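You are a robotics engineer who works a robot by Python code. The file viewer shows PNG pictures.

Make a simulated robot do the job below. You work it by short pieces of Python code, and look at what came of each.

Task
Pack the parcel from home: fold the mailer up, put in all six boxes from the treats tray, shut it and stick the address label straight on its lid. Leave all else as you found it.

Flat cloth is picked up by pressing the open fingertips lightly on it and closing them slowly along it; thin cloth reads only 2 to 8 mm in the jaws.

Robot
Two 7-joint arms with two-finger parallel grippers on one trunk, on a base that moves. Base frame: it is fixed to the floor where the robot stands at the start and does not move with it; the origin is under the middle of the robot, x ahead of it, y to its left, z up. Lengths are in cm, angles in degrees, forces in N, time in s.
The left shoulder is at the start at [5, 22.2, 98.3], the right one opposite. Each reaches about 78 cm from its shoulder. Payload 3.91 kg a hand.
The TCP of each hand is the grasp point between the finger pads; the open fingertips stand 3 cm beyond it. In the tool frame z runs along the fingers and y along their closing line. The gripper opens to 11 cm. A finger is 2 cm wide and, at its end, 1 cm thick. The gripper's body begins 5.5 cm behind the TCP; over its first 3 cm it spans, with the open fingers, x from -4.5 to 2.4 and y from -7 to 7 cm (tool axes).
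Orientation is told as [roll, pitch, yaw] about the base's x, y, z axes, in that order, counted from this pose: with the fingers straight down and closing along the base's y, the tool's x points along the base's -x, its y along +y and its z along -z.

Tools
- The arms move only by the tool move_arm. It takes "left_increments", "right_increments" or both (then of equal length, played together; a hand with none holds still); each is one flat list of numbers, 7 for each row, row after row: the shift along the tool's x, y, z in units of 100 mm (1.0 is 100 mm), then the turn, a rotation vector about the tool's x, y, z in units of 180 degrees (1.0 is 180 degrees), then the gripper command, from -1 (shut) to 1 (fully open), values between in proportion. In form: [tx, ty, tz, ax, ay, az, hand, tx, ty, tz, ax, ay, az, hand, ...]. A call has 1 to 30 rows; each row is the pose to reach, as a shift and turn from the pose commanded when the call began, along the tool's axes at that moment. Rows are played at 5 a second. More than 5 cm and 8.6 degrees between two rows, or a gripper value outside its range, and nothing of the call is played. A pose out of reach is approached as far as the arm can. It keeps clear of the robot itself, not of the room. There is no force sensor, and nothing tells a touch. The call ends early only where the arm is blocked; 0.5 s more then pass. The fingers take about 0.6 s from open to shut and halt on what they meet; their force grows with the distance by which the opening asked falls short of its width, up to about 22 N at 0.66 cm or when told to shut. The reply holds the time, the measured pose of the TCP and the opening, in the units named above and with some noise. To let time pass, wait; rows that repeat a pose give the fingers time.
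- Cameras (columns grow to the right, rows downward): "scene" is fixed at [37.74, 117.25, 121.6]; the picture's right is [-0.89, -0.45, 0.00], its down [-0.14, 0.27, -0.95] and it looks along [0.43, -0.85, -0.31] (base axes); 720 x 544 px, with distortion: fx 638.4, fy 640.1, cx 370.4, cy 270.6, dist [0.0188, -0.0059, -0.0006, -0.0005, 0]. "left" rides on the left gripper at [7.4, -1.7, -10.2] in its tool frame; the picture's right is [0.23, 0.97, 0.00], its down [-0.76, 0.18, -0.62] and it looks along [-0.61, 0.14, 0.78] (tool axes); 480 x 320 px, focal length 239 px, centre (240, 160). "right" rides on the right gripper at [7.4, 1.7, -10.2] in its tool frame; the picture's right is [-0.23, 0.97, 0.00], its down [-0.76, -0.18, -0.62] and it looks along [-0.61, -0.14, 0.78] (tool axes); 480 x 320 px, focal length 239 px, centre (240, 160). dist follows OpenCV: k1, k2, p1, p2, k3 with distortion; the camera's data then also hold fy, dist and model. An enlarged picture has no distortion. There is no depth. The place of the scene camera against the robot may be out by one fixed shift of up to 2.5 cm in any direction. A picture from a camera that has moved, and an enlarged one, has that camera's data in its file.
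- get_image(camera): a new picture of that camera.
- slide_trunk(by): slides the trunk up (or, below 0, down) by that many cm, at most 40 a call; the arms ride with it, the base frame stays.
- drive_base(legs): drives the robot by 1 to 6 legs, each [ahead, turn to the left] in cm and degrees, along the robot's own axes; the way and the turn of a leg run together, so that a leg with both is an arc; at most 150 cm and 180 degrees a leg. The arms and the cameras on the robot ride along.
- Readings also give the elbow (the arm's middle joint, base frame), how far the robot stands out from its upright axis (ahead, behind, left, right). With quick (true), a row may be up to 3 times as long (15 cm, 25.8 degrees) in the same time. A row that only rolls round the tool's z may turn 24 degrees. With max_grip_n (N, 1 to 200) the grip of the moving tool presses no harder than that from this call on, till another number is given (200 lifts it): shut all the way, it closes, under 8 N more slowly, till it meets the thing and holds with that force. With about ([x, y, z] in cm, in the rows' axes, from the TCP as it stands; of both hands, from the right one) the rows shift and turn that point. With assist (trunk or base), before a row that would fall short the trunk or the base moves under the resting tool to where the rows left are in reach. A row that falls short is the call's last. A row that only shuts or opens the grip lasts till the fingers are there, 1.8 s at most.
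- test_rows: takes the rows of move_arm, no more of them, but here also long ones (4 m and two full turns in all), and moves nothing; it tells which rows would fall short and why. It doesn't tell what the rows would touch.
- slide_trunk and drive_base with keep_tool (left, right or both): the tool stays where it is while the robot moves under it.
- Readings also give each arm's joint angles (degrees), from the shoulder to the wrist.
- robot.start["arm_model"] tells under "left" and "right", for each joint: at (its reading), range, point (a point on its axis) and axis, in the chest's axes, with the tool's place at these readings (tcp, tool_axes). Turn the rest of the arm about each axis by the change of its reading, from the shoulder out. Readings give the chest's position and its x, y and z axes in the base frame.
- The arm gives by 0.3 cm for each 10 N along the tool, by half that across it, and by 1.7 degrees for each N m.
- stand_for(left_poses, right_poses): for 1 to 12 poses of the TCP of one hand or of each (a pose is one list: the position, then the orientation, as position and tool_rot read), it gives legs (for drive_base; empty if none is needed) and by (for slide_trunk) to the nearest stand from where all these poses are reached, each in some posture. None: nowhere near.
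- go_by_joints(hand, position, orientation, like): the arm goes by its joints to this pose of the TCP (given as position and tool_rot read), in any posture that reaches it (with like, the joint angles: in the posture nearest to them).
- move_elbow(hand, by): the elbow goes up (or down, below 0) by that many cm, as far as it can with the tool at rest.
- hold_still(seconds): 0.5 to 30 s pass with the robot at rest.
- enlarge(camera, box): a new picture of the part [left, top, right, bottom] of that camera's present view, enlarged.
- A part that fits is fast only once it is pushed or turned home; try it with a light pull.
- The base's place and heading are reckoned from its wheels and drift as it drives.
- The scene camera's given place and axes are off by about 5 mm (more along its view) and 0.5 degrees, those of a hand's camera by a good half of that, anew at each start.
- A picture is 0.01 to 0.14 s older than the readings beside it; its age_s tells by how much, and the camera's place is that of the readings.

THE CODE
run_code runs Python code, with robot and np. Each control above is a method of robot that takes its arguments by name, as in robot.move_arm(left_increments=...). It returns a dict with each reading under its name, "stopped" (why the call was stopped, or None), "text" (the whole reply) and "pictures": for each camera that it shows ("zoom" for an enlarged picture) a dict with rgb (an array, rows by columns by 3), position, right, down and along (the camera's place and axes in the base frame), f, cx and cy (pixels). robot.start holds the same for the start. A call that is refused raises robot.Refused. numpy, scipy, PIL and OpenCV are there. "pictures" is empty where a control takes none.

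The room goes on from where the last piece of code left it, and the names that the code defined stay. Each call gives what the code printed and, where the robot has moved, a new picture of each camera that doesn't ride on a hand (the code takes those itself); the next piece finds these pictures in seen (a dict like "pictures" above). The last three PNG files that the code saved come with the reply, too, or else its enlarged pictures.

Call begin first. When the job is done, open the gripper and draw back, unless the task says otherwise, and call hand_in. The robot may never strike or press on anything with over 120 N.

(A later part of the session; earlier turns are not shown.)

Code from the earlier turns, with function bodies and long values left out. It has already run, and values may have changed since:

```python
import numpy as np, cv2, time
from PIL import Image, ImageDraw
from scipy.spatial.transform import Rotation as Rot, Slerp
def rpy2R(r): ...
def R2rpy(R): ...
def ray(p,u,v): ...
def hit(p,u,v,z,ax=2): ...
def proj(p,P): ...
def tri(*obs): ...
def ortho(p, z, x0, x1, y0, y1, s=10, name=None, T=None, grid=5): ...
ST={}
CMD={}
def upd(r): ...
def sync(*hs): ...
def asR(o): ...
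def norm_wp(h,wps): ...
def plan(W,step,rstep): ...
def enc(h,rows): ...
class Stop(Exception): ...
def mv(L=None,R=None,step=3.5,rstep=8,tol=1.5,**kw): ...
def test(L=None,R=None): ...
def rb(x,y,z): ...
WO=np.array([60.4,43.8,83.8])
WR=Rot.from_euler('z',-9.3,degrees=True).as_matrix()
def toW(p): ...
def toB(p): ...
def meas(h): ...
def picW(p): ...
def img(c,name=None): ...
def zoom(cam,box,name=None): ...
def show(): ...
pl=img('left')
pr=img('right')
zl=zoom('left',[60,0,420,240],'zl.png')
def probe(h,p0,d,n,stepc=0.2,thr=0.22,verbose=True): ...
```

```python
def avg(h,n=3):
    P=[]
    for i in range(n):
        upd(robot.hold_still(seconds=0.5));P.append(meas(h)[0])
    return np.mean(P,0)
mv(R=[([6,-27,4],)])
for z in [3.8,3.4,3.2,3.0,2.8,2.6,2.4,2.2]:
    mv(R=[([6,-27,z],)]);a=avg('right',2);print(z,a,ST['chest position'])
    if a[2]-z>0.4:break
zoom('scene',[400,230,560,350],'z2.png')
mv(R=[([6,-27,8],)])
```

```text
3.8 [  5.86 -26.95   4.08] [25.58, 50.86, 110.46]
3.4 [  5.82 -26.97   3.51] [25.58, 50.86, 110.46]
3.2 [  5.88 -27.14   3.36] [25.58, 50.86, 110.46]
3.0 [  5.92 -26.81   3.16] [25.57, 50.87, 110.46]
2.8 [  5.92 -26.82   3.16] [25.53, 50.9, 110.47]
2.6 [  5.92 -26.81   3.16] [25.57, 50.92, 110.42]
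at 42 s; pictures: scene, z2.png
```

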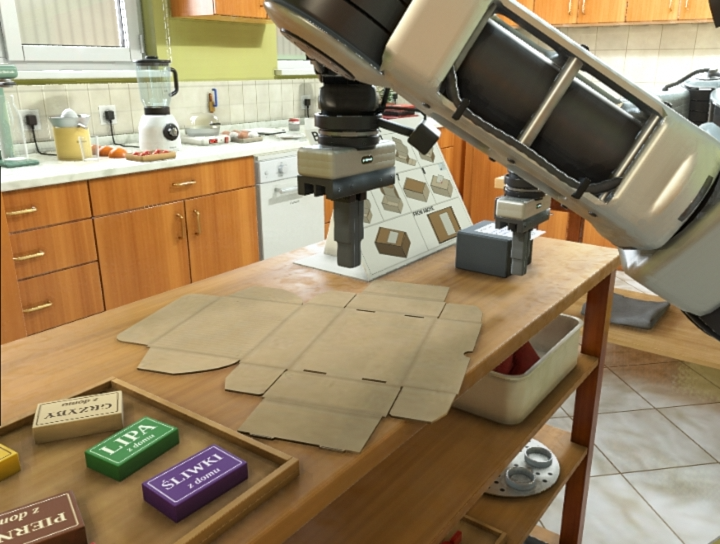

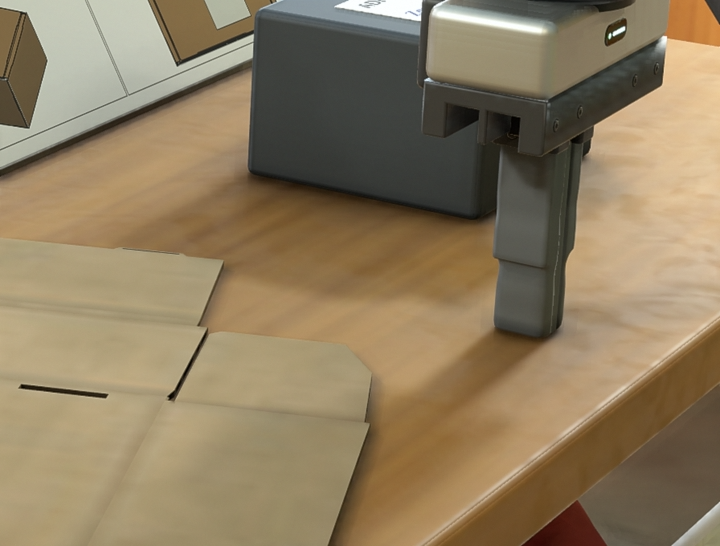

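```python
import datetime;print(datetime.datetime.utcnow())
d=np.array([0.4,0,0.16]);WO=WO+WR@d
for h in CMD:CMD[h][0]=CMD[h][0]-d
slots=np.array([[8.1,10.5,.3],[15.5,13.1,.3],[23.4,-8.0,.3],[15.9,-10.7,.3]])
def slot_obs(cam,p,half=30):
    out=[]
    H,Wd=p['rgb'].shape[:2]
    for i,s in enumerate(slots):
        if (s-p['position'])@p['along']<3:continue
        u,v=proj(p,s)[0]
        hw=max(half,2.8*p['f']/np.linalg.norm(s-p['position']))
        if u<20 or u>Wd-20 or v<15 or v>(H-10 if cam=='scene' else 175):continue
        box=[max(0,u-hw*1.5),max(0,v-hw),min(Wd,u+hw*1.5),min(H,v+hw)]
        z=zoom(cam,[int(b) for b in box])
        sc=40;x1=s[0]+3;y1=s[1]+3
        o=ortho(z,0.3,s[0]-3,x1,s[1]-3,y1,s=sc,grid=0)
        g=o[...,1].astype(float);med=np.median(g)
        m=(g<med*0.72).astype(np.uint8)
        n,lab,st,cen=cv2.connectedComponentsWithStats(m)
        best=None
        for k in range(1,n):
            if st[k,4]<0.5*sc*sc or st[k,4]>2.2*sc*sc:continue
            rect=cv2.minAreaRect(np.argwhere(lab==k)[:,::-1].astype(np.float32))
            if 2.7<max(rect[1])/sc<3.5 and min(rect[1])/sc<0.8:best=rect
        if best is None:continue
        P=np.array([x1-best[0][1]/sc,y1-best[0][0]/sc,0.3])
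        out.append((cam,i,{k:z[k] for k in('position','right','down','along')},P,np.array(best[1])/sc))
    return out
OBS=[]
def collect(cams):
    for c in cams:
        o=slot_obs(c,img(c));OBS.extend(o);print(c,[(x[1],x[3][:2],x[4]) for x in o])
mv(L=[([3,18,20],[0,0,0],0)],R=[([6,-16,20],[0,0,0],0)]);collect(['left','right','scene'])
mv(L=[([6,10,13],[0,0,0],0)],R=[([12,-14,13],[0,0,0],0)]);collect(['left','right'])
mv(L=[([10,20,14],[0,0,-70],0)],R=[([16,-20,14],[0,0,70],0)]);collect(['left','right'])
mv(L=[([6,12,22],[0,0,-40],0)],R=[([10,-16,22],[0,0,40],0)]);collect(['left','right'])
mv(L=[([6,10,16],[0,0,40],0)],R=[([18,-10,16],[0,0,-30],0)]);collect(['left','right'])
mv(L=[([0,14,10],[0,-25,0],0)],R=[([6,-14,10],[0,-25,0],0)]);collect(['left','right'])
show()
```

```text
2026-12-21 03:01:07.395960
left [(0, array([ 8.19, 10.58]), array([3.13, 0.48])), (1, array([15.65, 13.2 ]), array([3.12, 0.48])), (2, array([22.9 , -7.67]), array([3.11, 0.45]))]
right [(2, array([23.63, -8.  ]), array([3.21, 0.48])), (3, array([ 15.94, -10.7 ]), array([3.21, 0.48]))]
scene [(0, array([ 7.39, 10.82]), array([3.14, 0.5 ])), (1, array([14.9 , 13.41]), array([3.14, 0.5 ])), (2, array([22.39, -7.57]), array([3.14, 0.46])), (3, array([ 14.87, -10.15]), array([3.14, 0.47]))]
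left [(0, array([5.46, 8.96]), array([2.87, 0.67])), (3, array([ 15.65, -10.45]), array([3.12, 0.46]))]
right [(2, array([23.52, -8.09]), array([3.23, 0.48])), (3, array([ 15.8 , -10.81]), array([3.22, 0.48]))]
!! clock: 46.5
left_position: [72.12, 58.66, 97.52]
left_tool_rot: [-0.2, 0.0, -56.4]
left_opening: 0.0
left_joint angles: [119.0, 35.5, -116.3, 100.0, -67.9, 78.2, -170.2]
left_elbow: [58.9, 84.09, 121.4]
right_position: [71.72, 24.19, 97.76]
right_tool_rot: [0.1, -0.1, 31.1]
right_opening: 0.0
right_joint angles: [104.3, 37.8, -98.9, 86.3, -78.6, 90.6, -172.6]
right_elbow: [47.86, 7.9, 115.71]
right hand out of reach, approached as far as the arm can: row 6 (row 6: joint 7 at its end (1 is at the shoulder); short by 0.7 cm and 6.0 degrees)
left joints allow a turn about the tool's z of: [0.0, -350.0]
right joints allow a turn about the tool's z of: [360.0, 0.0]
trunk travel left (down, up): [-34.4, 13.9]
robot x, y, heading: [25.28, 50.89, -9.3]
stands out: [55.3, 29.3, 45.1, 45.6]
chest position: [25.58, 50.9, 110.1]
chest axes: [[0.9869, -0.1614, 0.0001], [0.1614, 0.9869, -0.0001], [-0.0001, 0.0002, 1.0]]
Traceback (most recent call last):
  File "code14", line 35, in <module>
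    mv(L=[([10,20,14],[0,0,-70],0)],R=[([16,-20,14],[0,0,70],0)]);collect(['left','right'])
    ~~^^^^^^^^^^^^^^^^^^^^^^^^^^^^^^^^^^^^^^^^^^^^^^^^^^^^^^^^^^^
  File "code6", line 65, in mv
    raise Stop(str(r['stopped']))
Stop: None
at 46 s; pictures: scene, 093_zoom.png, 095_zoom.png, 096_zoom.png
```

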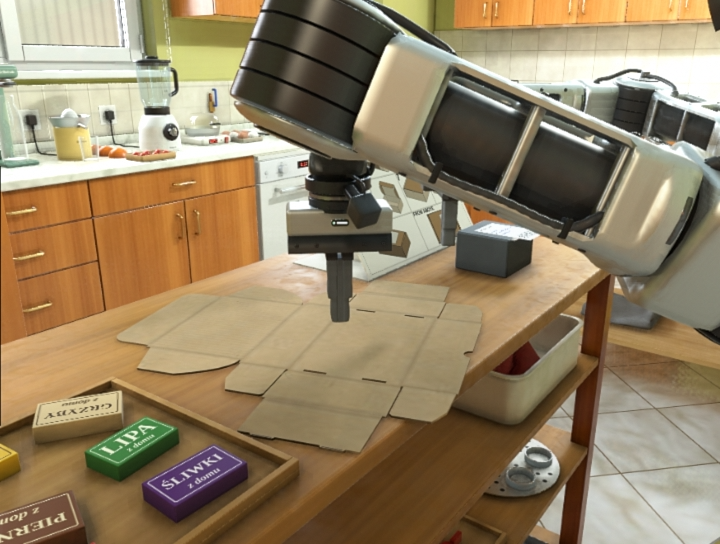

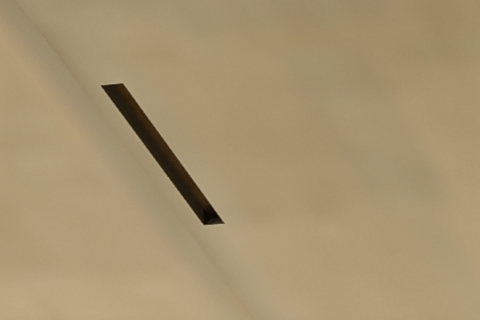

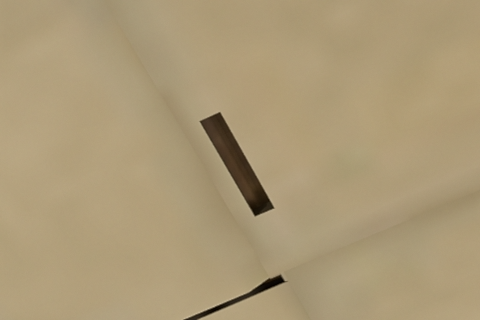

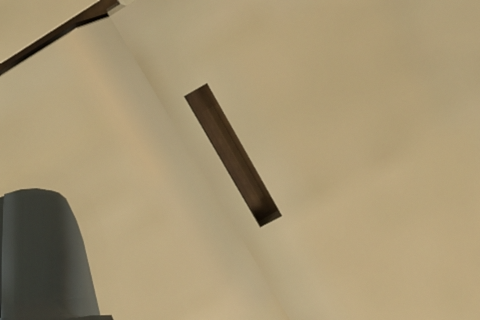

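```python
sync();collect(['left','right'])
mv(L=[([6,14,22],[0,0,-30],0)],R=[([10,-16,22],[0,0,30],0)]);collect(['left','right'])
mv(L=[([6,10,16],[0,0,40],0)],R=[([14,-12,16],[0,0,-40],0)]);collect(['left','right'])
mv(L=[([0,14,10],[0,-25,0],0)],R=[([6,-14,10],[0,-25,0],0)]);collect(['left','right'])
mv(L=[([10,24,20],[0,0,0],0)],R=[([14,-2,14],[0,0,-90],0)]);collect(['right'])
mv(L=[([10,24,20],[0,0,0],0)],R=[([9,6,15],[0,0,0],0)]);collect(['right'])
mv(L=[([10,24,20],[0,0,0],0)],R=[([6,-24,20],[0,0,0],0)])
mv(L=[([12,5,14],[0,0,90],0)]);collect(['left'])
mv(L=[([14,-4,14],[0,0,0],0)]);collect(['left'])
mv(L=[([6,20,20],[0,0,0],0)])
show()
```

```text
left [(0, array([ 8.39, 10.53]), array([3.14, 0.48]))]
right [(2, array([23.67, -7.99]), array([3.21, 0.48])), (3, array([ 15.98, -10.69]), array([3.21, 0.48]))]
left [(0, array([ 8.34, 10.64]), array([3.13, 0.48])), (3, array([ 15.62, -10.26]), array([3.12, 0.45]))]
right [(0, array([ 8.43, 10.75]), array([3.2 , 0.47])), (1, array([16.09, 13.46]), array([3.21, 0.47])), (3, array([ 15.92, -10.69]), array([3.19, 0.47]))]
left [(0, array([ 8.28, 10.51]), array([3.13, 0.47])), (1, array([15.75, 13.12]), array([3.12, 0.47]))]
right [(2, array([23.32, -8.09]), array([3.21, 0.48])), (3, array([ 15.66, -10.78]), array([3.19, 0.48]))]
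left [(0, array([ 7.96, 10.67]), array([3.08, 0.47])), (1, array([15.26, 13.25]), array([3.04, 0.47])), (2, array([22.34, -7.3 ]), array([3.03, 0.43]))]
right [(2, array([23.5 , -8.11]), array([3.22, 0.48])), (3, array([ 15.79, -10.8 ]), array([3.21, 0.48]))]
right [(2, array([23.27, -8.03]), array([3.21, 0.48])), (3, array([ 15.83, -10.66]), array([2.72, 0.48]))]
right [(0, array([ 8.33, 10.49]), array([3.2 , 0.48])), (1, array([15.99, 13.18]), array([3.21, 0.48])), (3, array([ 15.81, -10.83]), array([3.18, 0.47]))]
left [(1, array([15.79, 12.94]), array([3.12, 0.46]))]
left [(0, array([ 8.3 , 10.41]), array([3.14, 0.47])), (1, array([15.8, 13. ]), array([3.12, 0.47])), (2, array([23.12, -7.99]), array([3.11, 0.47])), (3, array([ 15.66, -10.63]), array([3.13, 0.47]))]
left pos [ 5.78 20.16 19.97] rot [ 0.2 -0.1  0.5] open 0.0 err [-0.22  0.16 -0.03] J [129.4, 42.9, -115.7, 104.7, -62.5, 86.4, -125.2] elb [-12.66  42.46  39.96]
right pos [  6.33 -23.84  19.74] rot [-0.2 -0.  -0.3] open 0.0 err [ 0.33  0.16 -0.26] J [109.9, 55.0, -91.2, 103.8, -75.3, 101.9, -129.6] elb [-13.08 -44.02  32.33]
t 67.2 chest [-35.94   1.38  26.01] stopped None
at 67 s; pictures: scene, 147_zoom.png, 148_zoom.png, 149_zoom.png
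```

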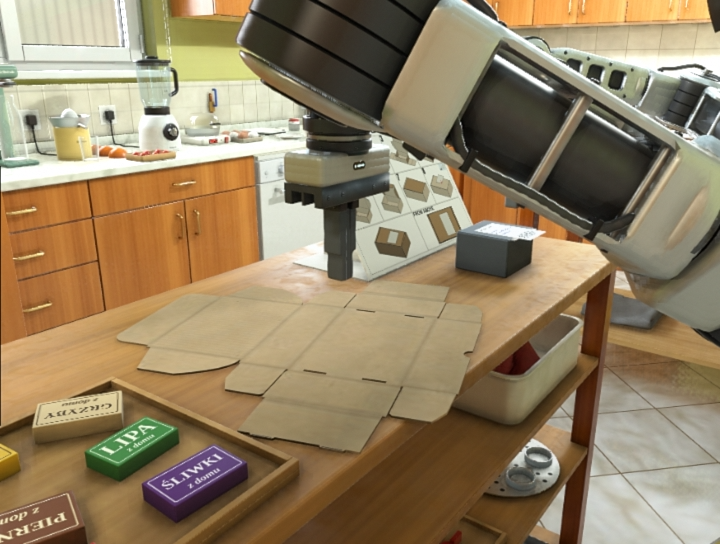

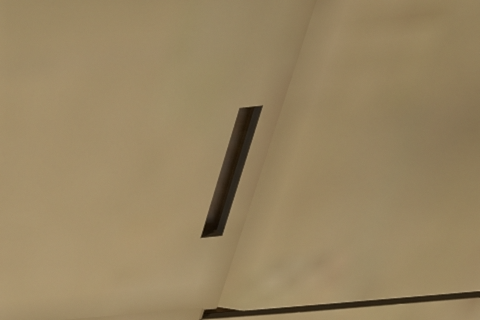

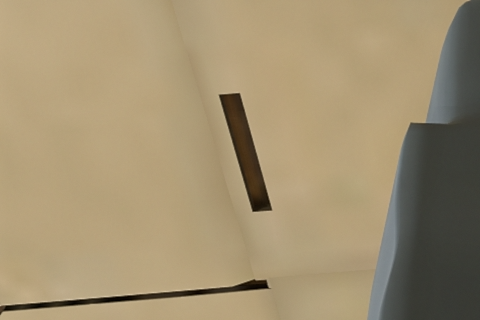

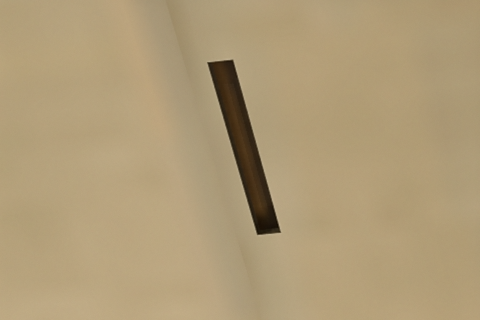

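```python
from scipy.optimize import least_squares
good=[o for o in OBS if o[4][0]>3.0 and np.linalg.norm(o[3]-slots[o[1]])<1.6]
print(len(good),len(OBS))
cams=['left','right','scene']
def corr(pc,x):
    Rm=np.stack([pc['right'],pc['down'],pc['along']],1)
    return pc['position']+Rm@x[:3],Rm@Rot.from_rotvec(np.radians(x[3:6])).as_matrix()
def res(x):
    P=np.c_[x[:8].reshape(4,2),np.full(4,x[8])];r=[]
    for cam,i,pc,Q,_ in good:
        k=cams.index(cam);Rm=np.stack([pc['right'],pc['down'],pc['along']],1)
        d=Rm.T@(Q-pc['position']);d/=np.linalg.norm(d)
        o,R2=corr(pc,x[9+6*k:15+6*k]);d=R2@d
        v=P[i]-o;r+=list((v-d*(v@d))/0.06)
    r+=[(x[8]-0.3)/0.1]
    for k,(a,b) in enumerate([(.3,.35),(.3,.35),(1.5,.6)]):r+=list(x[9+6*k:12+6*k]/a)+list(x[12+6*k:15+6*k]/b)
    return np.array(r)
s=least_squares(res,np.r_[slots[:,:2].ravel(),.3,np.zeros(18)],loss='soft_l1')
print(s.x[:9],s.x[9:].reshape(3,6),np.std(res(s.x)[:len(good)*3])*.06)
CAL={c:s.x[9+6*k:15+6*k] for k,c in enumerate(cams)}
slots=np.c_[s.x[:8].reshape(4,2),np.full(4,.3)]
def picC(cam,p):
    q=picW(p);o,R2=corr(q,CAL[cam]);q['raw']={k:q[k] for k in('position','right','down','along')}
    q['position']=o;q['right'],q['down'],q['along']=R2.T
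    return q
def img(c,name=None):
    p=picC(c,robot.get_image(camera=c)['pictures'][c])
    if name: Image.fromarray(p['rgb']).save(name)
    return p
def zoom(cam,box,name=None):
    p=picC(cam,robot.enlarge(camera=cam,box=[int(b) for b in box])['pictures']['zoom'])
    if name:Image.fromarray(p['rgb']).save(name)
    return p
ey=(slots[0]+slots[1]-slots[2]-slots[3]);ey/=np.linalg.norm(ey);ex=np.array([ey[1],-ey[0],0]);MC=slots.mean(0)*[1,1,0]
print(MC,np.degrees(np.arctan2(ex[1],ex[0])),(slots-MC)@np.stack([ex,ey],1))
M0=(MC.copy(),np.stack([ex,ey,[0,0,1]],1))
TM=lambda P:P@M0[1].T+M0[0]
zs=zoom('scene',[100,240,500,470])
ortho(zs,0.3,-17,40,-30,30,s=16,name='os.png',T=TM);
```

```text
38 40
[  8.36  10.54  15.9   13.2   23.36  -8.01  15.81 -10.66   0.14] [[ 0.04 -0.02 -0.12 -0.22 -0.11 -0.08]
 [ 0.29 -0.07  0.31  0.28 -0.29 -0.19]
 [-0.98 -0.32 -0.05 -0.06  0.25 -0.06]] 0.036012937198237595
[15.86  1.27  0.  ] 19.369895435765816 [[ -4.    11.24]
 [  4.    11.24]
 [  4.   -11.24]
 [ -4.   -11.24]]
at 67 s; pictures: os.png
```

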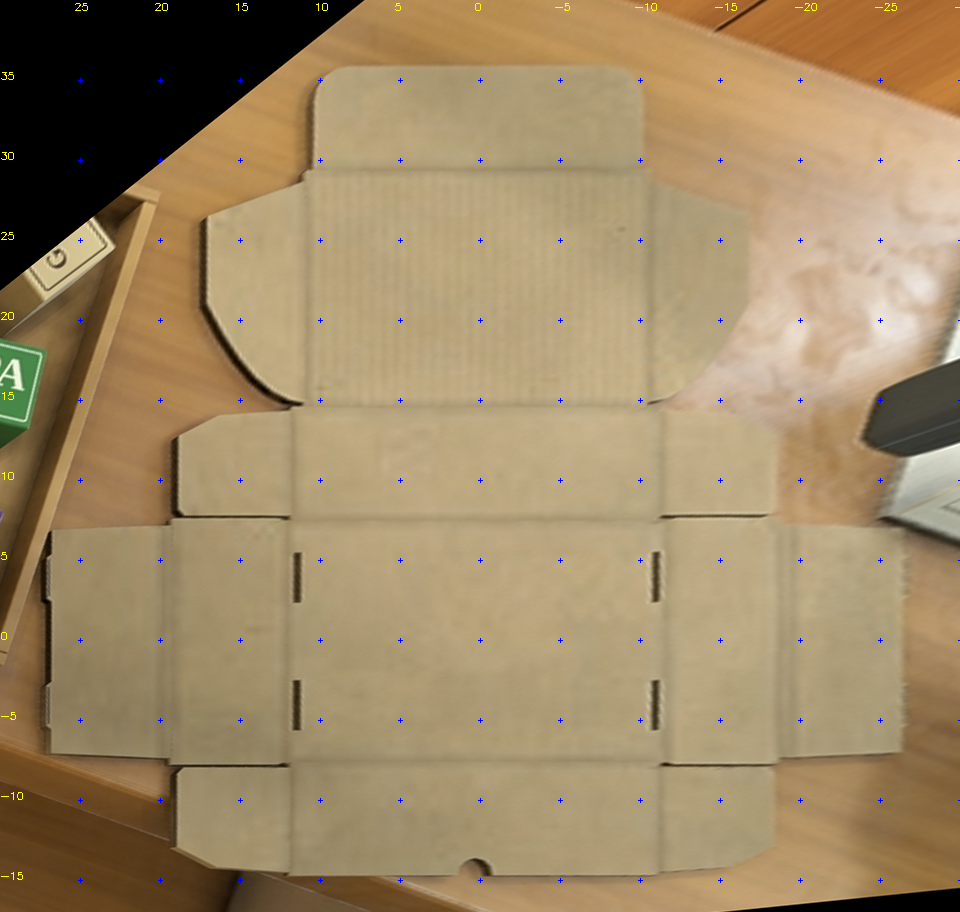

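```python
zoom('scene',[230,380,350,470],'z1.png');zoom('scene',[340,360,460,450],'z2.png');zoom('scene',[110,300,260,410],'z3.png');
```

```text
at 67 s; pictures: z1.png, z2.png, z3.png
```

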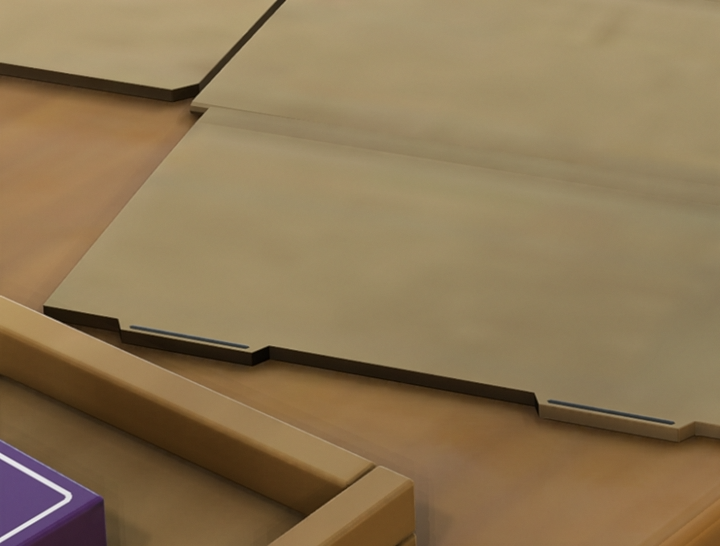

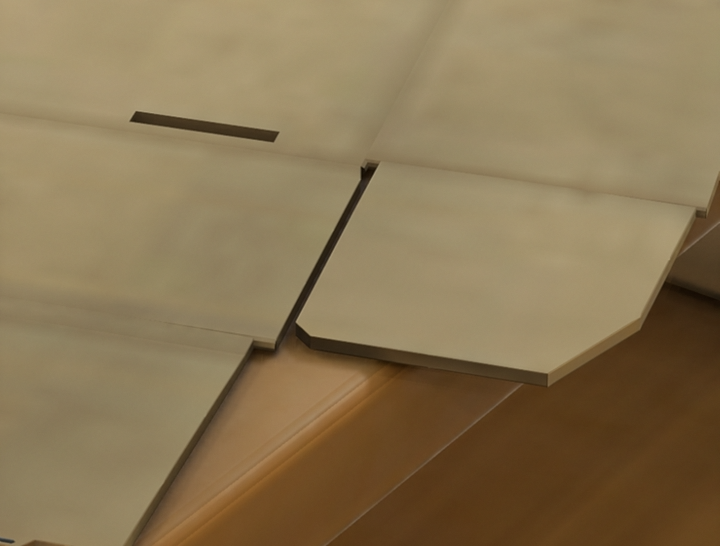

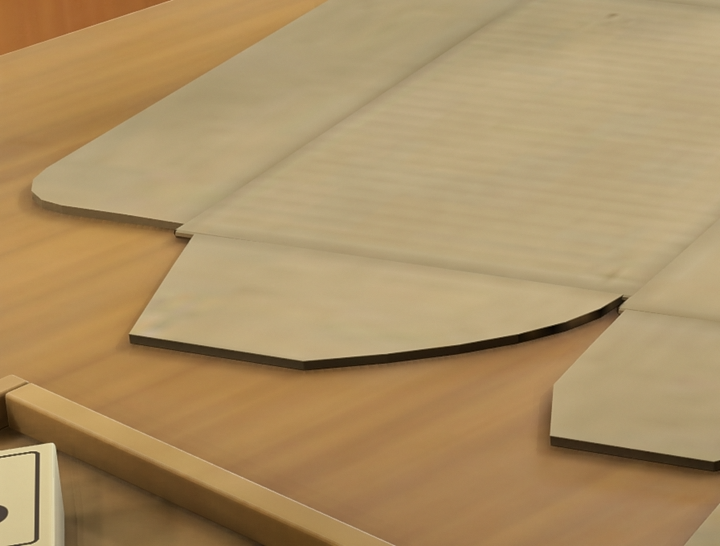

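```python
sync()
mv(L=[([0,30,20],[0,0,0],0)],R=[([15.9,1.3,10],[0,0,19.4],9)])
mv(R=[([15.9,1.3,4],)]);print(avg('right',2))
for z in [3.5,3.3,3.1,2.95]:
    mv(R=[([15.9,1.3,z],)]);print(z,avg('right',1))
show()
```

```text
[15.74  1.23  4.44]
3.5 [15.86  1.33  3.9 ]
3.3 [15.73  1.33  3.6 ]
3.1 [15.7   1.27  3.35]
2.95 [15.75  1.25  3.2 ]
left pos [ 0.16 29.72 19.99] rot [ 0.1  0.  -0.1] open 0.0 err [ 0.16 -0.28 -0.01] J [137.8, 64.5, -120.1, 116.7, -67.0, 94.3, -132.3] elb [-20.45  49.86  35.91]
right pos [15.75  1.25  3.2 ] rot [ 0.  -0.1 19.5] open 8.99 err [-0.15 -0.05  0.25] J [89.8, 6.1, -97.7, 64.6, -86.9, 82.7, -141.3] elb [ -1.18 -22.14  25.61]
t 75.4 chest [-35.91   1.38  26.12] stopped None
at 75 s; pictures: scene
```

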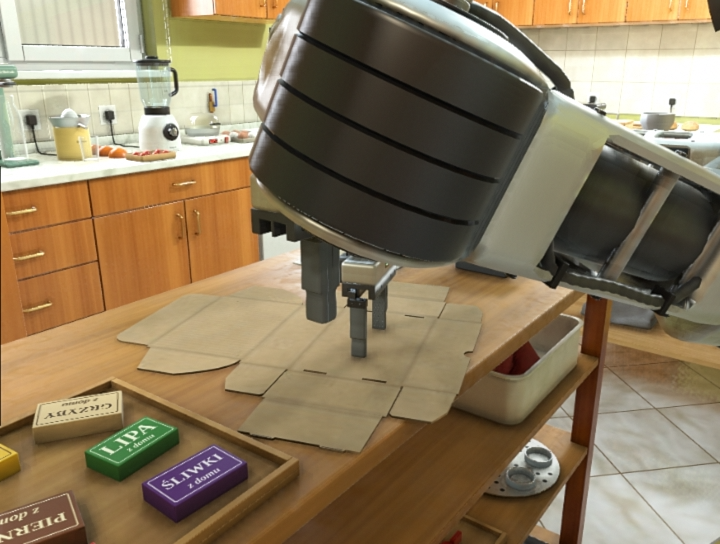

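```python
for z in [2.8,2.65]:
    mv(R=[([15.9,1.3,z],)]);print(z,avg('right',1))
mv(R=[([12,-1,2.65],[0,0,10]),([6.6,-1.5,2.65],[0,0,0])],step=1,rstep=2);show()
mv(R=[([6.6,-1.5,6],),([4,-6,20],None,0)])
print(robot.move_elbow(hand='left',by=-15)['text'])
pr=img('right');ortho(pr,0.2,-10,40,-32,30,s=15,name='or.png');
```

```text
2.8 [15.73  1.24  3.2 ]
2.65 [15.73  1.24  3.19]
left pos [ 0.15 29.73 20.01] rot [ 0.1  0.  -0.1] open 0.0 err [ 0.15 -0.27  0.01] J [137.8, 64.5, -120.1, 116.7, -66.9, 94.3, -132.3] elb [-20.62  49.6   36.1 ]
right pos [ 6.57 -1.53  3.44] rot [ 0.  -0.5  0.3] open 8.99 err [-0.03 -0.03  0.79] J [91.6, 19.3, -99.0, 96.0, -89.9, 81.3, -103.6] elb [ -2.2  -28.67  26.77]
t 79.9 chest [-35.92   1.39  26.12] stopped None
clock: 83.6
left_position: [65.78, 73.02, 103.92]
left_tool_rot: [0.1, 0.0, -9.3]
left_opening: 0.0
left_joint angles: [87.4, 64.7, -60.3, 116.8, -78.2, 114.8, -125.7]
left_elbow: [52.52, 95.6, 110.38]
left hand out of reach, approached as far as the arm can: row 1
right_position: [63.59, 36.96, 104.05]
right_tool_rot: [0.2, -0.2, -9.1]
right_opening: 0.0
right_joint angles: [108.8, 28.7, -88.0, 102.7, -71.5, 96.7, -104.8]
right_elbow: [50.18, 11.62, 118.79]
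trunk travel left (down, up): [-34.4, 13.9]
robot x, y, heading: [25.28, 50.89, -9.3]
stands out: [44.2, 29.3, 55.3, 40.3]
chest position: [25.7, 50.89, 110.17]
chest axes: [[0.9869, -0.1614, -0.0001], [0.1614, 0.9869, 0.0], [0.0001, -0.0001, 1.0]]
at 84 s; pictures: scene, or.png
```

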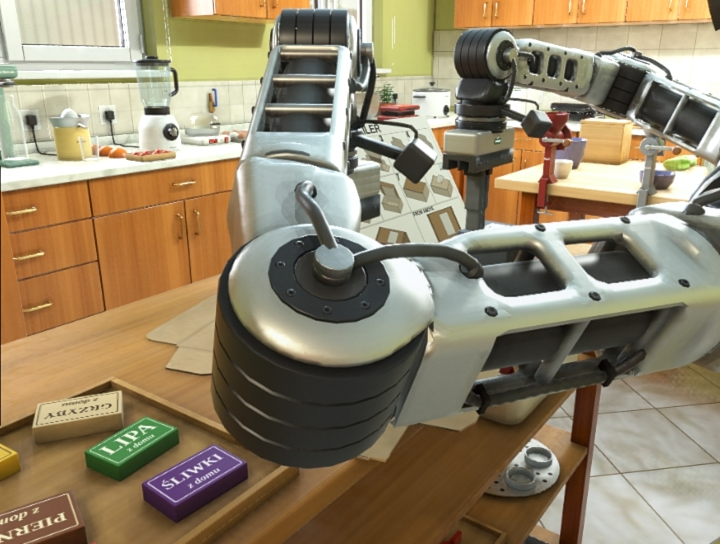

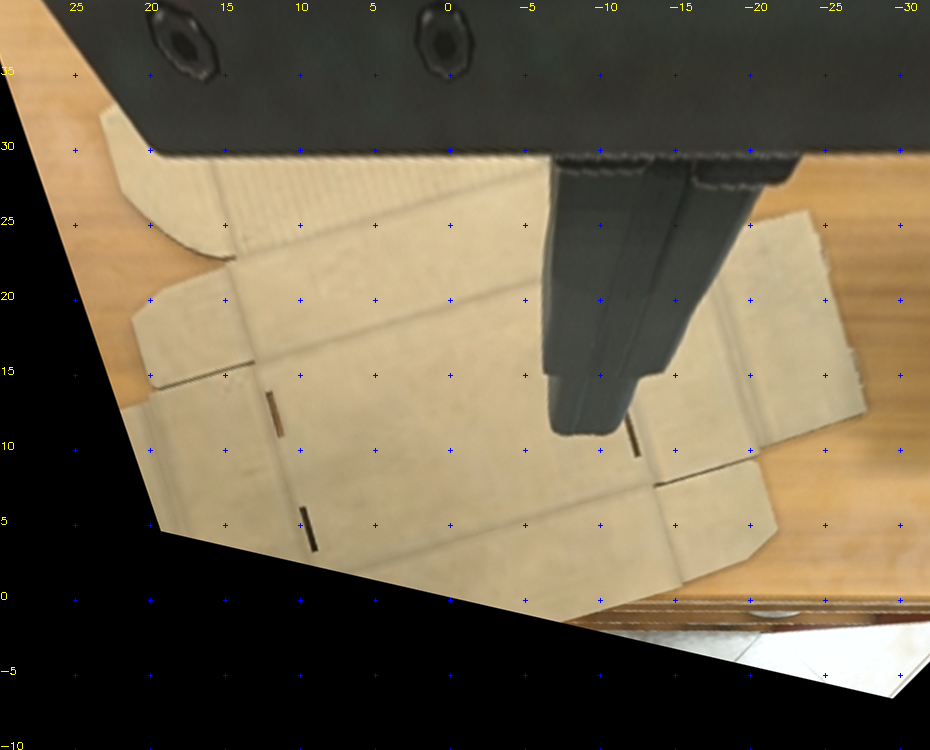

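```python
def frame(z,x):
    z=np.array(z,float);z/=np.linalg.norm(z);x=np.array(x,float);x-=z*(x@z);x/=np.linalg.norm(x)
    return np.stack([x,np.cross(z,x),z],1)
def rot(ax,deg):
    ax={'x':[1,0,0],'y':[0,1,0],'z':[0,0,1]}.get(ax,ax) if isinstance(ax,str) else ax
    ax=np.array(ax,float);return Rot.from_rotvec(ax/np.linalg.norm(ax)*np.radians(deg)).as_matrix()
SL=np.array([[-4,11.24],[4,11.24],[4,-11.24],[-4,-11.24]])
ZB=0.2
def setM(x,y,a):
    global MP,MR,MA
    MP=np.array([x,y,0.]);MR=rot('z',a);MA=a
def M(x,y=None,z=0):
    v=np.array(x,float) if y is None else np.array([x,y,z],float)
    return v@MR.T+MP
def find_slots(cam,idx=range(4),p=None):
    p=p or img(cam);out=[];H,Wd=p['rgb'].shape[:2]
    for i in idx:
        s=M(*SL[i],ZB)
        if (s-p['position'])@p['along']<3:continue
        u,v=proj(p,s)[0];hw=max(30,3.2*p['f']/np.linalg.norm(s-p['position']))
        if u<15 or u>Wd-15 or v<10 or v>(H-10 if cam=='scene' else 180):continue
        z=zoom(cam,[max(0,u-hw*1.5),max(0,v-hw),min(Wd,u+hw*1.5),min(H,v+hw)])
        sc=40;x1=s[0]+3.2;y1=s[1]+3.2
        g=ortho(z,ZB,s[0]-3.2,x1,s[1]-3.2,y1,s=sc,grid=0)[...,1].astype(float);m=(g<np.median(g[g>0])*0.72).astype(np.uint8)
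        n,lab,st,cen=cv2.connectedComponentsWithStats(m)
        for k in range(1,n):
            if st[k,4]<0.5*sc*sc or st[k,4]>2.2*sc*sc:continue
            rect=cv2.minAreaRect(np.argwhere(lab==k)[:,::-1].astype(np.float32))
            if 2.95<max(rect[1])/sc<3.4 and min(rect[1])/sc<0.62:out.append((i,np.array([x1-rect[0][1]/sc,y1-rect[0][0]/sc])))
    return out
def fitM(obs,local=None):
    A=np.array([(local or SL)[i] for i,_ in obs]);B=np.array([b for _,b in obs])
    f=lambda x:(A@rot('z',x[2])[:2,:2].T+x[:2]-B).ravel()
    s=least_squares(f,[MP[0],MP[1],MA]);setM(*s.x);print('M',s.x,'res',np.abs(s.fun).max().round(2),[i for i,_ in obs])
setM(11.6,-0.3,16)
fitM(find_slots('right'))
for yaw in [16,0,-15,-30]:
    Rg=frame(rot('z',yaw)@[1,0,0],rot('z',yaw)@[0,-1,0]);P=M(-13.5,8,0.1)
    print(yaw,P,test(L=[(P+[0,0,10]-Rg[:,2]*5,Rg),(P-Rg[:,2]*5,Rg),(P,Rg)]))
```

```text
M [11.8  -0.15 16.41] res 0.02 [0, 1, 3]
16 [-3.41  3.7   0.1 ] left hand would fall short: row 1, 2, 3 (row 1: joint 4 at its end (1 is at the shoulder); short by 21.9 cm and 93.0 degrees; the last pose is in reach with the trunk moved by -15.0 cm; with assist the robot looks for a place from which the rows are in reach)
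0 [-3.41  3.7   0.1 ] left hand would fall short: row 1, 2, 3 (row 1: joint 4 at its end (1 is at the shoulder); short by 20.3 cm and 83.0 degrees; the last pose is in reach with the trunk moved by -15.0 cm; with assist the robot looks for a place from which the rows are in reach)
-15 [-3.41  3.7   0.1 ] left hand would fall short: row 1, 2, 3 (row 1: joint 4 at its end (1 is at the shoulder); short by 18.5 cm and 73.0 degrees; no clear posture reaches the last pose from here; it does with the base -10.0 cm ahead and 0.0 to the left; it does with the tool turned by [4.0, 10.0, -11.0] degrees about the base axes; with assist the robot looks for a place from which the rows are in reach)
-30 [-3.41  3.7   0.1 ] left hand would fall short: row 1, 2, 3 (row 1: joint 4 at its end (1 is at the shoulder); short by 16.4 cm and 63.0 degrees; the last pose is in reach with the trunk moved by -10.0 cm; with assist the robot looks for a place from which the rows are in reach)
at 84 s; pictures: scene, 180_zoom.png, 181_zoom.png, 182_zoom.png
```

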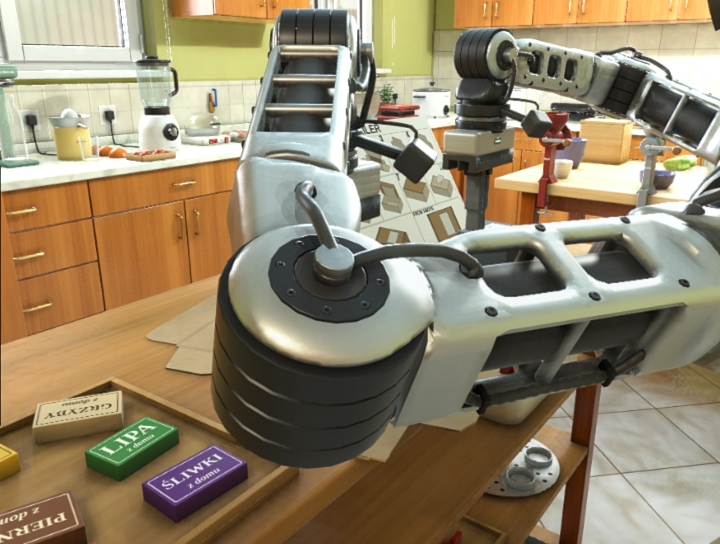

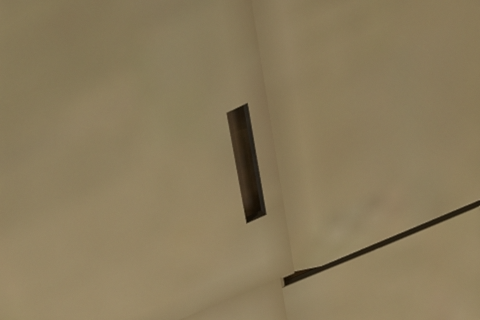

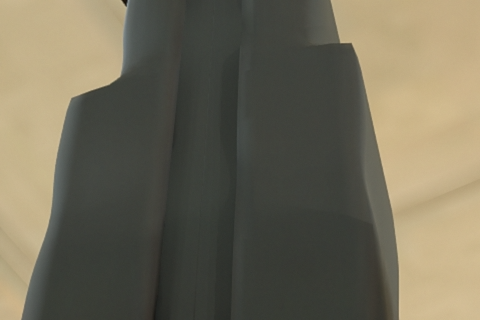

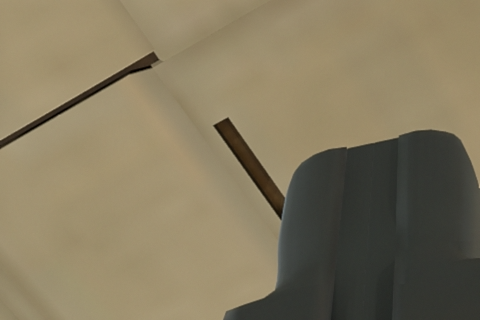

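```python
AM=robot.start['arm_model']
class Arm:
    def __init__(s,h):
        m=AM[h];s.h=h;s.at=np.array(m['at']);s.lim=np.array(m['range']);s.pt=np.array(m['point']);s.ax=np.array(m['axis']);s.ax/=np.linalg.norm(s.ax,axis=1)[:,None]
        s.tcp=np.array(m['tcp']);s.R=np.array(m['tool_axes']).T
        u,_,v=np.linalg.svd(s.R);s.R=u@v
    def fk(s,q):
        R=np.eye(3);t=np.zeros(3);P=[];A=[]
        for i in range(7):
            P.append(R@s.pt[i]+t);A.append(R@s.ax[i])
            a=np.radians(q[i]-s.at[i]);k=s.ax[i];K=np.array([[0,-k[2],k[1]],[k[2],0,-k[0]],[-k[1],k[0],0]])
            Ri=np.eye(3)+np.sin(a)*K+(1-np.cos(a))*K@K
            t=t+R@(s.pt[i]-Ri@s.pt[i]);R=R@Ri
        return R@s.tcp+t,R@s.R,np.array(P),np.array(A)
    def ik(s,p,R,q0,it=60,center=0.0):
        q=np.array(q0,float);mid=s.lim.mean(1);hr=(s.lim[:,1]-s.lim[:,0])/2
        for k in range(it):
            pp,RR,P,A=s.fk(q)
            e=np.r_[p-pp,Rot.from_matrix(R@RR.T).as_rotvec()*20]
            J=np.r_[np.cross(A,pp-P).T,A.T*20]
            if np.linalg.norm(e)<0.03 and (center==0 or k>12):break
            free=np.ones(7,bool)
            for _ in range(3):
                Jf=J*free;Ji=Jf.T@np.linalg.inv(Jf@Jf.T+np.eye(6)*1.0)
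                dq=np.degrees(Ji@e)
                if center and k<=10:
                    g=-((q-mid)/hr)**7*center;dq+=(np.eye(7)-np.linalg.pinv(Jf)@Jf)@(g*free)
                m=np.abs(dq).max()
                if m>15:dq*=15/m
                hitl=((q+dq<s.lim[:,0])|(q+dq>s.lim[:,1]))&free&((q<=s.lim[:,0]+1e-6)|(q>=s.lim[:,1]-1e-6))
                if not hitl.any():break
                free&=~hitl
            q=np.clip(q+dq,s.lim[:,0],s.lim[:,1])
        return q,np.linalg.norm(e)
ARM={h:Arm(h) for h in('left','right')}
def chest():return toW(ST['chest position']),WR.T@np.array(ST['chest axes']).T
for h in ARM:
    c,Rc=chest();p,R,P,A=ARM[h].fk(ST[h+'_joint angles']);print(c+Rc@p,R2rpy(Rc@R),meas(h)[0],R2rpy(meas(h)[1]),c+Rc@P[3])
def follow(h,poses,q0,c=None,center=8):
    c0,Rc=chest();c=c0 if c is None else np.array(c,float);q=np.array(q0,float);out=[]
    for w in poses:
        q,e=ARM[h].ik(Rc.T@(np.array(w[0])-c),Rc.T@asR(w[1]),q,center=center)
        P=ARM[h].fk(q)[2];out.append((q.copy(),e,c+Rc@P[3],c+Rc@P[5]))
    return out
def sols(h,p,R,c=None,n=25,seed=0):
    rng=np.random.default_rng(seed);out=[]
    for i in range(n):
        q0=rng.uniform(ARM[h].lim[:,0],ARM[h].lim[:,1])
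        q,e,el,wr=follow(h,[(p,R)],q0,c)[0]
        if e<0.1 and not any(np.abs(q-o[0]).max()<25 for o in out):out.append((q,el))
    return out
def arc(p,R,c,ax,a0,a1,n=None):
    n=n or max(1,int(np.ceil(abs(a1-a0)/7.5)));c=np.array(c,float)
    return [(c+rot(ax,a)@(np.array(p)-c),rot(ax,a)@R) for a in np.linspace(a0,a1,n+1)]
for h,sg in(('left',1),('right',-1)):
  for xs in (1,-1):
    Rg=frame([1,0,0],[0,-sg*xs,0]);path=arc([-7,3*sg,0],Rg,[-1,0,0],'y',0,135,9)
    for c in ([-44,1.4,26],[-44,1.4,35],[-50,1.4,26]):
        for q,el in sols(h,*path[0],c=c,n=12):
            o=follow(h,path,q,c);print(h,xs,c,q.round(),el.round(),[round(x[1],1) for x in o],o[-1][0].round())
    break
  break
```

```text
[ 0.23 29.7  19.94] [ 0.18 -0.06  0.02] [ 0.2  29.71 20.  ] [ 0.1  0.  -0.1] [-20.43  49.65  36.3 ]
[ 3.83 -6.34 20.14] [ 0.26 -0.22  0.25] [ 3.9  -6.2  20.19] [ 0.2 -0.2  0.2] [ -5.04 -33.56  34.63]
left 1 [-44, 1.4, 26] [ -35.  -22.  -29.  113. -131.  -16. -172.] [-53.  12.   3.] [np.float64(0.0), np.float64(5.0), np.float64(10.2), np.float64(15.5), np.float64(20.9), np.float64(26.3), np.float64(0.0), np.float64(0.0), np.float64(0.0), np.float64(1.1)] [  88.  -16. -147.   15.  -15.  115.  -63.]
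left 1 [-44, 1.4, 26] [-14.   4. -49. 113. -89. -48. 166.] [-45.  24.  -3.] [np.float64(0.0), np.float64(0.0), np.float64(0.0), np.float64(0.0), np.float64(0.0), np.float64(3.8), np.float64(7.5), np.float64(0.0), np.float64(0.0), np.float64(1.1)] [  88.  -16. -146.   15.  164. -115.  117.]
left 1 [-44, 1.4, 26] [  53.   14. -116.  113.  -43. -113. -166.] [-16.  29.   8.] [np.float64(0.0), np.float64(0.0), np.float64(0.0), np.float64(0.0), np.float64(0.0), np.float64(2.5), np.float64(9.7), np.float64(12.0), np.float64(11.3), np.float64(13.2)] [  67.    9.  -61.   73.   99. -115. -172.]
left 1 [-44, 1.4, 26] [-29. -12. -35. 113.  72.  26.  -8.] [-52.  16.   0.] [np.float64(0.0), np.float64(0.0), np.float64(0.0), np.float64(0.0), np.float64(0.0), np.float64(3.8), np.float64(7.5), np.float64(10.9), np.float64(3.1), np.float64(1.8)] [ 88. -23. 147.  14.  48. 115. -72.]
left 1 [-44, 1.4, 35] [ -23.   -7.  -34.   95. -124.  -35. -161.] [-49.  19.   7.] [np.float64(0.0), np.float64(2.0), np.float64(7.3), np.float64(12.6), np.float64(17.9), np.float64(23.2), np.float64(28.3), np.float64(16.2), np.float64(16.6), np.float64(15.9)] [  65.    7.  -66.   64.   92. -115. -172.]
left 1 [-44, 1.4, 35] [ -29.  -18.  -23.   95. -153.  -26. -141.] [-51.  14.  10.] [np.float64(0.0), np.float64(2.0), np.float64(7.3), np.float64(12.6), np.float64(17.9), np.float64(23.2), np.float64(28.3), np.float64(16.2), np.float64(16.6), np.float64(15.9)] [  65.    7.  -66.   64.   92. -115. -172.]
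left 1 [-44, 1.4, 35] [  23.   17.  -94.   95.  -67.  -88. -167.] [-28.  31.   8.] [np.float64(0.0), np.float64(0.0), np.float64(0.0), np.float64(0.0), np.float64(0.0), np.float64(0.0), np.float64(7.8), np.float64(15.8), np.float64(13.2), np.float64(16.6)] [  57.   12.  -60.   67.   89. -114. -172.]
left 1 [-50, 1.4, 26] [ -8.  -1. -42. 107. -83. -42. 163.] [-48.  22.  -4.] [np.float64(0.0), np.float64(0.0), np.float64(0.0), np.float64(0.0), np.float64(0.0), np.float64(2.0), np.float64(4.9), np.float64(2.9), np.float64(1.6), np.float64(6.7)] [  75.  -20.   10.   18.    3. -115.  115.]
left 1 [-50, 1.4, 26] [  60.   14. -116.  107.  -34. -105. -160.] [-20.  29.  11.] [np.float64(0.0), np.float64(0.0), np.float64(0.0), np.float64(0.0), np.float64(0.0), np.float64(7.3), np.float64(15.4), np.float64(15.8), np.float64(16.4), np.float64(16.9)] [  64.    9.  -49.   70.   87. -115. -172.]
left 1 [-50, 1.4, 26] [-21. -20. -27. 107.  78.  18. -15.] [-53.  13.  -1.] [np.float64(0.0), np.float64(0.0), np.float64(0.0), np.float64(0.0), np.float64(0.0), np.float64(2.0), np.float64(5.5), np.float64(3.3), np.float64(1.8), np.float64(6.6)] [ 79. -23.  49.  17. 145. 115. -71.]
at 84 s; pictures: none, as the robot has not moved
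```

```python
def margin(h,q):L=ARM[h].lim;return float(np.min(np.minimum(q-L[:,0],L[:,1]-q)))
def report(h,path,c=None,n=20,q0=None):
    ss=[(np.array(q0,float),None)] if q0 is not None else sols(h,path[0][0],path[0][1],c=c,n=n)
    for q,el in ss:
        o=follow(h,path,q,c);e=max(x[1] for x in o)
        if e<0.3 or q0 is not None:print(' ',h,'q0',o[0][0].round(),'q1',o[-1][0].round(),'el',o[0][2].round(),o[-1][2].round(),'mar',round(min(margin(h,x[0]) for x in o)),'err',[round(float(x[1]),1) for x in o] if e>=.3 else '')
for xs in (1,-1):
  for c in ([-36,1.4,26],[-36,1.4,16],[-44,1.4,20]):
    print(xs,c)
    path=[]
    for yaw,P in[(-20,[-10,11,12]),(-20,[-10,11,0]),(-20,[-4.5,8,0]),(-36,[-8.5,9,0]),(-36,[-14,12,0])]:
        path.append((np.array(P,float),frame(rot('z',yaw)@[1,0,0],rot('z',yaw)@[0,-xs,0])))
    report('left',path,c)
```

```text
1 [-36, 1.4, 26]
1 [-36, 1.4, 16]
1 [-44, 1.4, 20]
-1 [-36, 1.4, 26]
-1 [-36, 1.4, 16]
-1 [-44, 1.4, 20]
at 84 s; pictures: none, as the robot has not moved
```

```python
sync()
def MRot(r):return MR@asR(r)
def tip(P,R):return np.array(P,float)-3*asR(R)[:,2]
Rp=MRot([0,-45,0])
Lp=[(tip(M(-18,8,10),Rp),Rp,0),(tip(M(-18,8,-2.2),Rp),Rp,0)]
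print(test(L=Lp))
Rh=MRot([0,0,0])
mv(R=[(M(2,-9,10),Rh,0),(M(2,-9,4),)])
mv(R=[(M(2,-9,2.85),)],step=0.6)
mv(L=Lp);show()
img('left','l.png');
```

```text
left hand would fall short: row 1, 2 (row 1: joint 4 at its end (1 is at the shoulder); short by 13.3 cm and 21.0 degrees; another posture of the arm reaches the last pose; with assist the robot looks for a place from which the rows are in reach)
!! clock: 88.3
left_position: [51.82, 48.24, 96.64]
left_tool_rot: [-0.1, -43.4, 6.7]
left_opening: 0.0
left_joint angles: [121.8, -6.9, -100.9, 135.9, -95.2, 97.2, -23.9]
left_elbow: [57.77, 62.56, 125.41]
left hand out of reach, approached as far as the arm can: row 9 (row 9: the arm would meet the robot's body; short by 1.2 cm and 2.0 degrees)
right_position: [75.33, 33.0, 87.31]
right_tool_rot: [0.0, 0.0, 7.1]
right_opening: 0.0
right_joint angles: [89.8, 21.7, -97.5, 75.2, -88.2, 82.7, -142.9]
right_elbow: [53.47, 14.29, 109.79]
left joints allow a turn about the tool's z of: [140.0, -200.0]
trunk travel left (down, up): [-34.4, 13.9]
robot x, y, heading: [25.28, 50.89, -9.3]
stands out: [56.7, 29.3, 29.3, 38.0]
chest position: [25.55, 50.91, 110.22]
chest axes: [[0.9869, -0.1614, 0.0011], [0.1614, 0.9869, -0.0003], [-0.0011, 0.0004, 1.0]]
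Traceback (most recent call last):
  File "code23", line 10, in <module>
    mv(L=Lp);show()
    ~~^^^^^^
  File "code6", line 65, in mv
    raise Stop(str(r['stopped']))
Stop: None
at 88 s; pictures: scene
```

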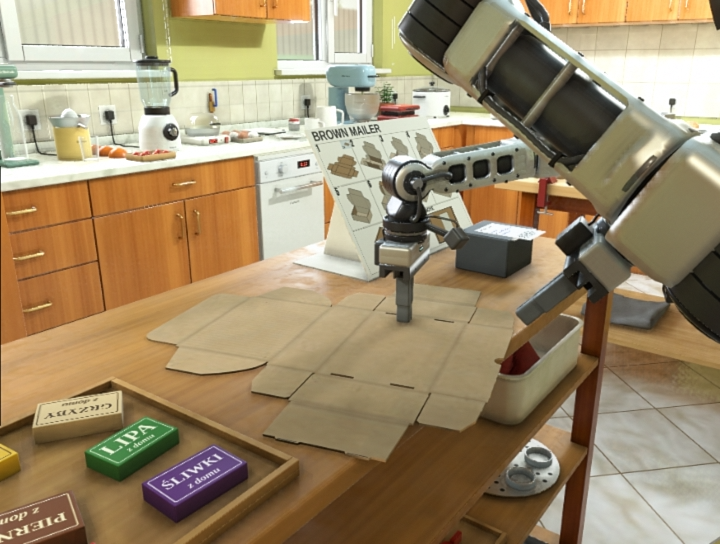

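```python
def mv(L=None,R=None,step=3.5,rstep=8,tol=1.5,chk=True,**kw):
    W={}
    if L is not None:W['left']=norm_wp('left',L)
    if R is not None:W['right']=norm_wp('right',R)
    rows=plan(W,step,rstep);n=len(next(iter(rows.values())))
    for i in range(0,n,30):
        a={h+'_increments':enc(h,rows[h][i:i+30]) for h in rows}
        if chk:
            t=robot.test_rows(**a)['text']
            if 'fall short' in t:
                print('NOT RUN (chunk %d):'%i,t);raise Stop('test')
        r=upd(robot.move_arm(**a,**kw))
        for h in rows:CMD[h]=list(rows[h][i:i+30][-1])
        short='out of reach' in r['text']
        if r['stopped'] or short or any(np.linalg.norm(meas(h)[0]-CMD[h][0])>tol for h in rows):
            print('!!',[l for l in r['text'].split('\n') if 'reach' in l or 'stop' in l or 'block' in l],r['stopped']);show()
            if r['stopped'] or short:sync(*rows.keys())
            raise Stop(str(r['stopped']))
    return r
def drive(*legs,**kw):
    r=upd(robot.drive_base(legs=[list(l) for l in legs],**kw));sync();print('drive',r['stopped'],chest()[0],ST['robot x, y, heading'])
def trunk(by,**kw):
    r=upd(robot.slide_trunk(by=by,**kw));sync();print('trunk',r['stopped'],chest()[0])
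sync('left')
mv(R=[(M(2,-9,14),)])
drive((-10,0))
mv(R=[([6,-10,16],[0,0,16],0)],L=[([-8,14,16],[0,-30,0],0)])
fitM(find_slots('right')+find_slots('left'));show()
```

```text
drive None [-45.96   1.33  26.16] [15.5, 52.58, -9.1]
M [11.81  0.   16.53] res 0.09 [0, 1, 0, 1, 2, 3]
left pos [-8.2  14.07 15.92] rot [ -0.1 -30.    0. ] open 0.0 err [-0.2   0.07 -0.08] J [121.9, 42.4, -107.3, 135.5, -100.8, 77.7, -86.0] elb [-21.02  42.27  37.97]
right pos [  5.85 -10.21  16.14] rot [-0.   0.1 15.8] open 0.0 err [-0.15 -0.21  0.14] J [101.5, 24.2, -91.1, 74.9, -80.8, 96.2, -144.7] elb [-13.39 -31.15  31.74]
t 92.5 chest [-45.99   1.32  26.16] stopped None
at 92 s; pictures: scene, 205_zoom.png, 206_zoom.png, 207_zoom.png
```

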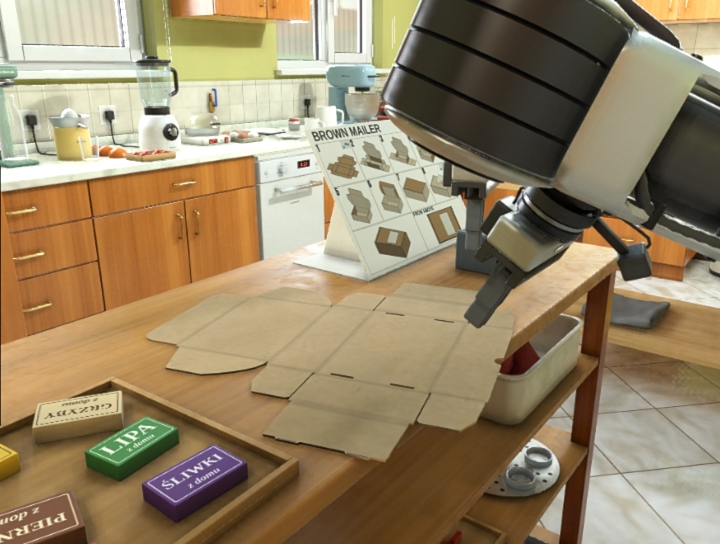

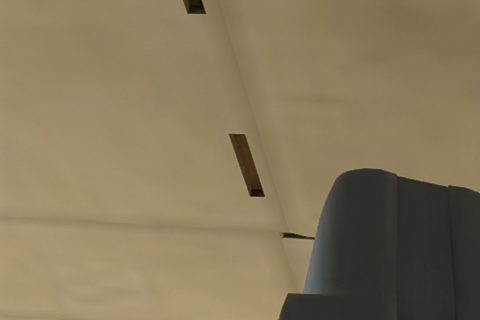

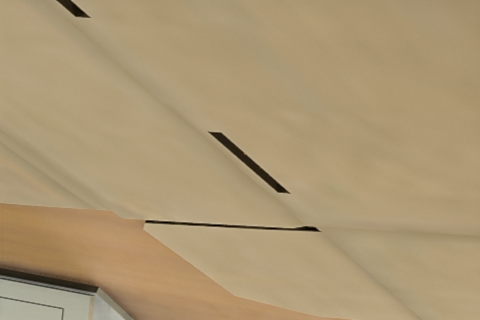

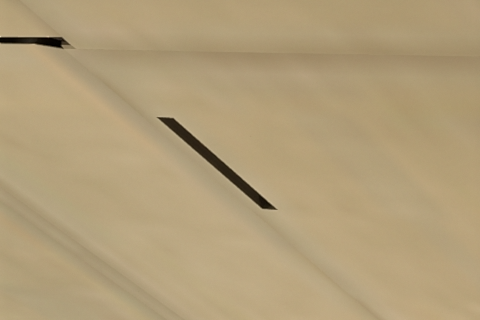

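```python
Rp=rpy2R([0,-45,8]);Rh=MRot([0,0,0])
mv(R=[(M(1.5,-9,8),Rh,0),(M(1.5,-9,4),)])
mv(R=[(M(1.5,-9,2.85),)],step=0.6)
mv(L=[(tip(M(-18,8,8),Rp),Rp,0),(tip(M(-18,8,-2.2),Rp),Rp,0)]);show()
mv(L=[(tip(M(-13.4,8,-2.0),Rp),)],step=1.5)
def fw(phi,r=5.3,off=0.9,y=8):
    a=np.radians(phi);d=np.array([-np.cos(a),0,np.sin(a)]);n=np.array([-np.sin(a),0,-np.cos(a)])
    return M(np.array([-7.6,y,0.1])+d*r+n*off)
mv(L=[(tip(fw(a,5.2,1.0),Rp),) for a in range(0,91,10)],step=1.2);show()
zoom('scene',[300,240,540,440],'z1.png')
mv(L=[(tip(fw(a,5.2,1.0),Rp),) for a in range(80,9,-10)],step=1.2)
zoom('scene',[300,240,540,440],'z2.png');
```

```text
left pos [-9.56  2.26  0.14] rot [  0.3 -44.9   7.5] open 0.0 err [0.27 0.   0.22] J [100.9, -1.9, -124.7, 121.7, -131.7, 88.1, -38.2] elb [-11.54  21.15  30.24]
right pos [15.74 -8.38  3.25] rot [-0.1 -0.1 16.4] open 0.0 err [-0.07 -0.18  0.4 ] J [87.2, -1.1, -94.9, 22.8, -86.8, 85.5, -172.3] elb [-11.51 -18.29  24.48]
t 97.5 chest [-46.14   1.41  26.1 ] stopped None
left pos [-0.91  4.99  7.5 ] rot [  0.3 -44.6   7.4] open 0.0 err [-0.1   0.06  0.08] J [112.6, 10.6, -121.7, 116.3, -124.2, 75.8, -57.2] elb [-13.21  27.16  36.27]
right pos [15.98 -8.05  3.64] rot [ 0.2 -0.5 16.2] open 0.0 err [0.17 0.15 0.79] J [87.3, -1.4, -94.7, 22.3, -86.6, 85.2, -172.4] elb [-11.39 -18.29  24.42]
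t 101.4 chest [-46.15   1.45  26.1 ] stopped None
at 104 s; pictures: scene, z1.png, z2.png
```

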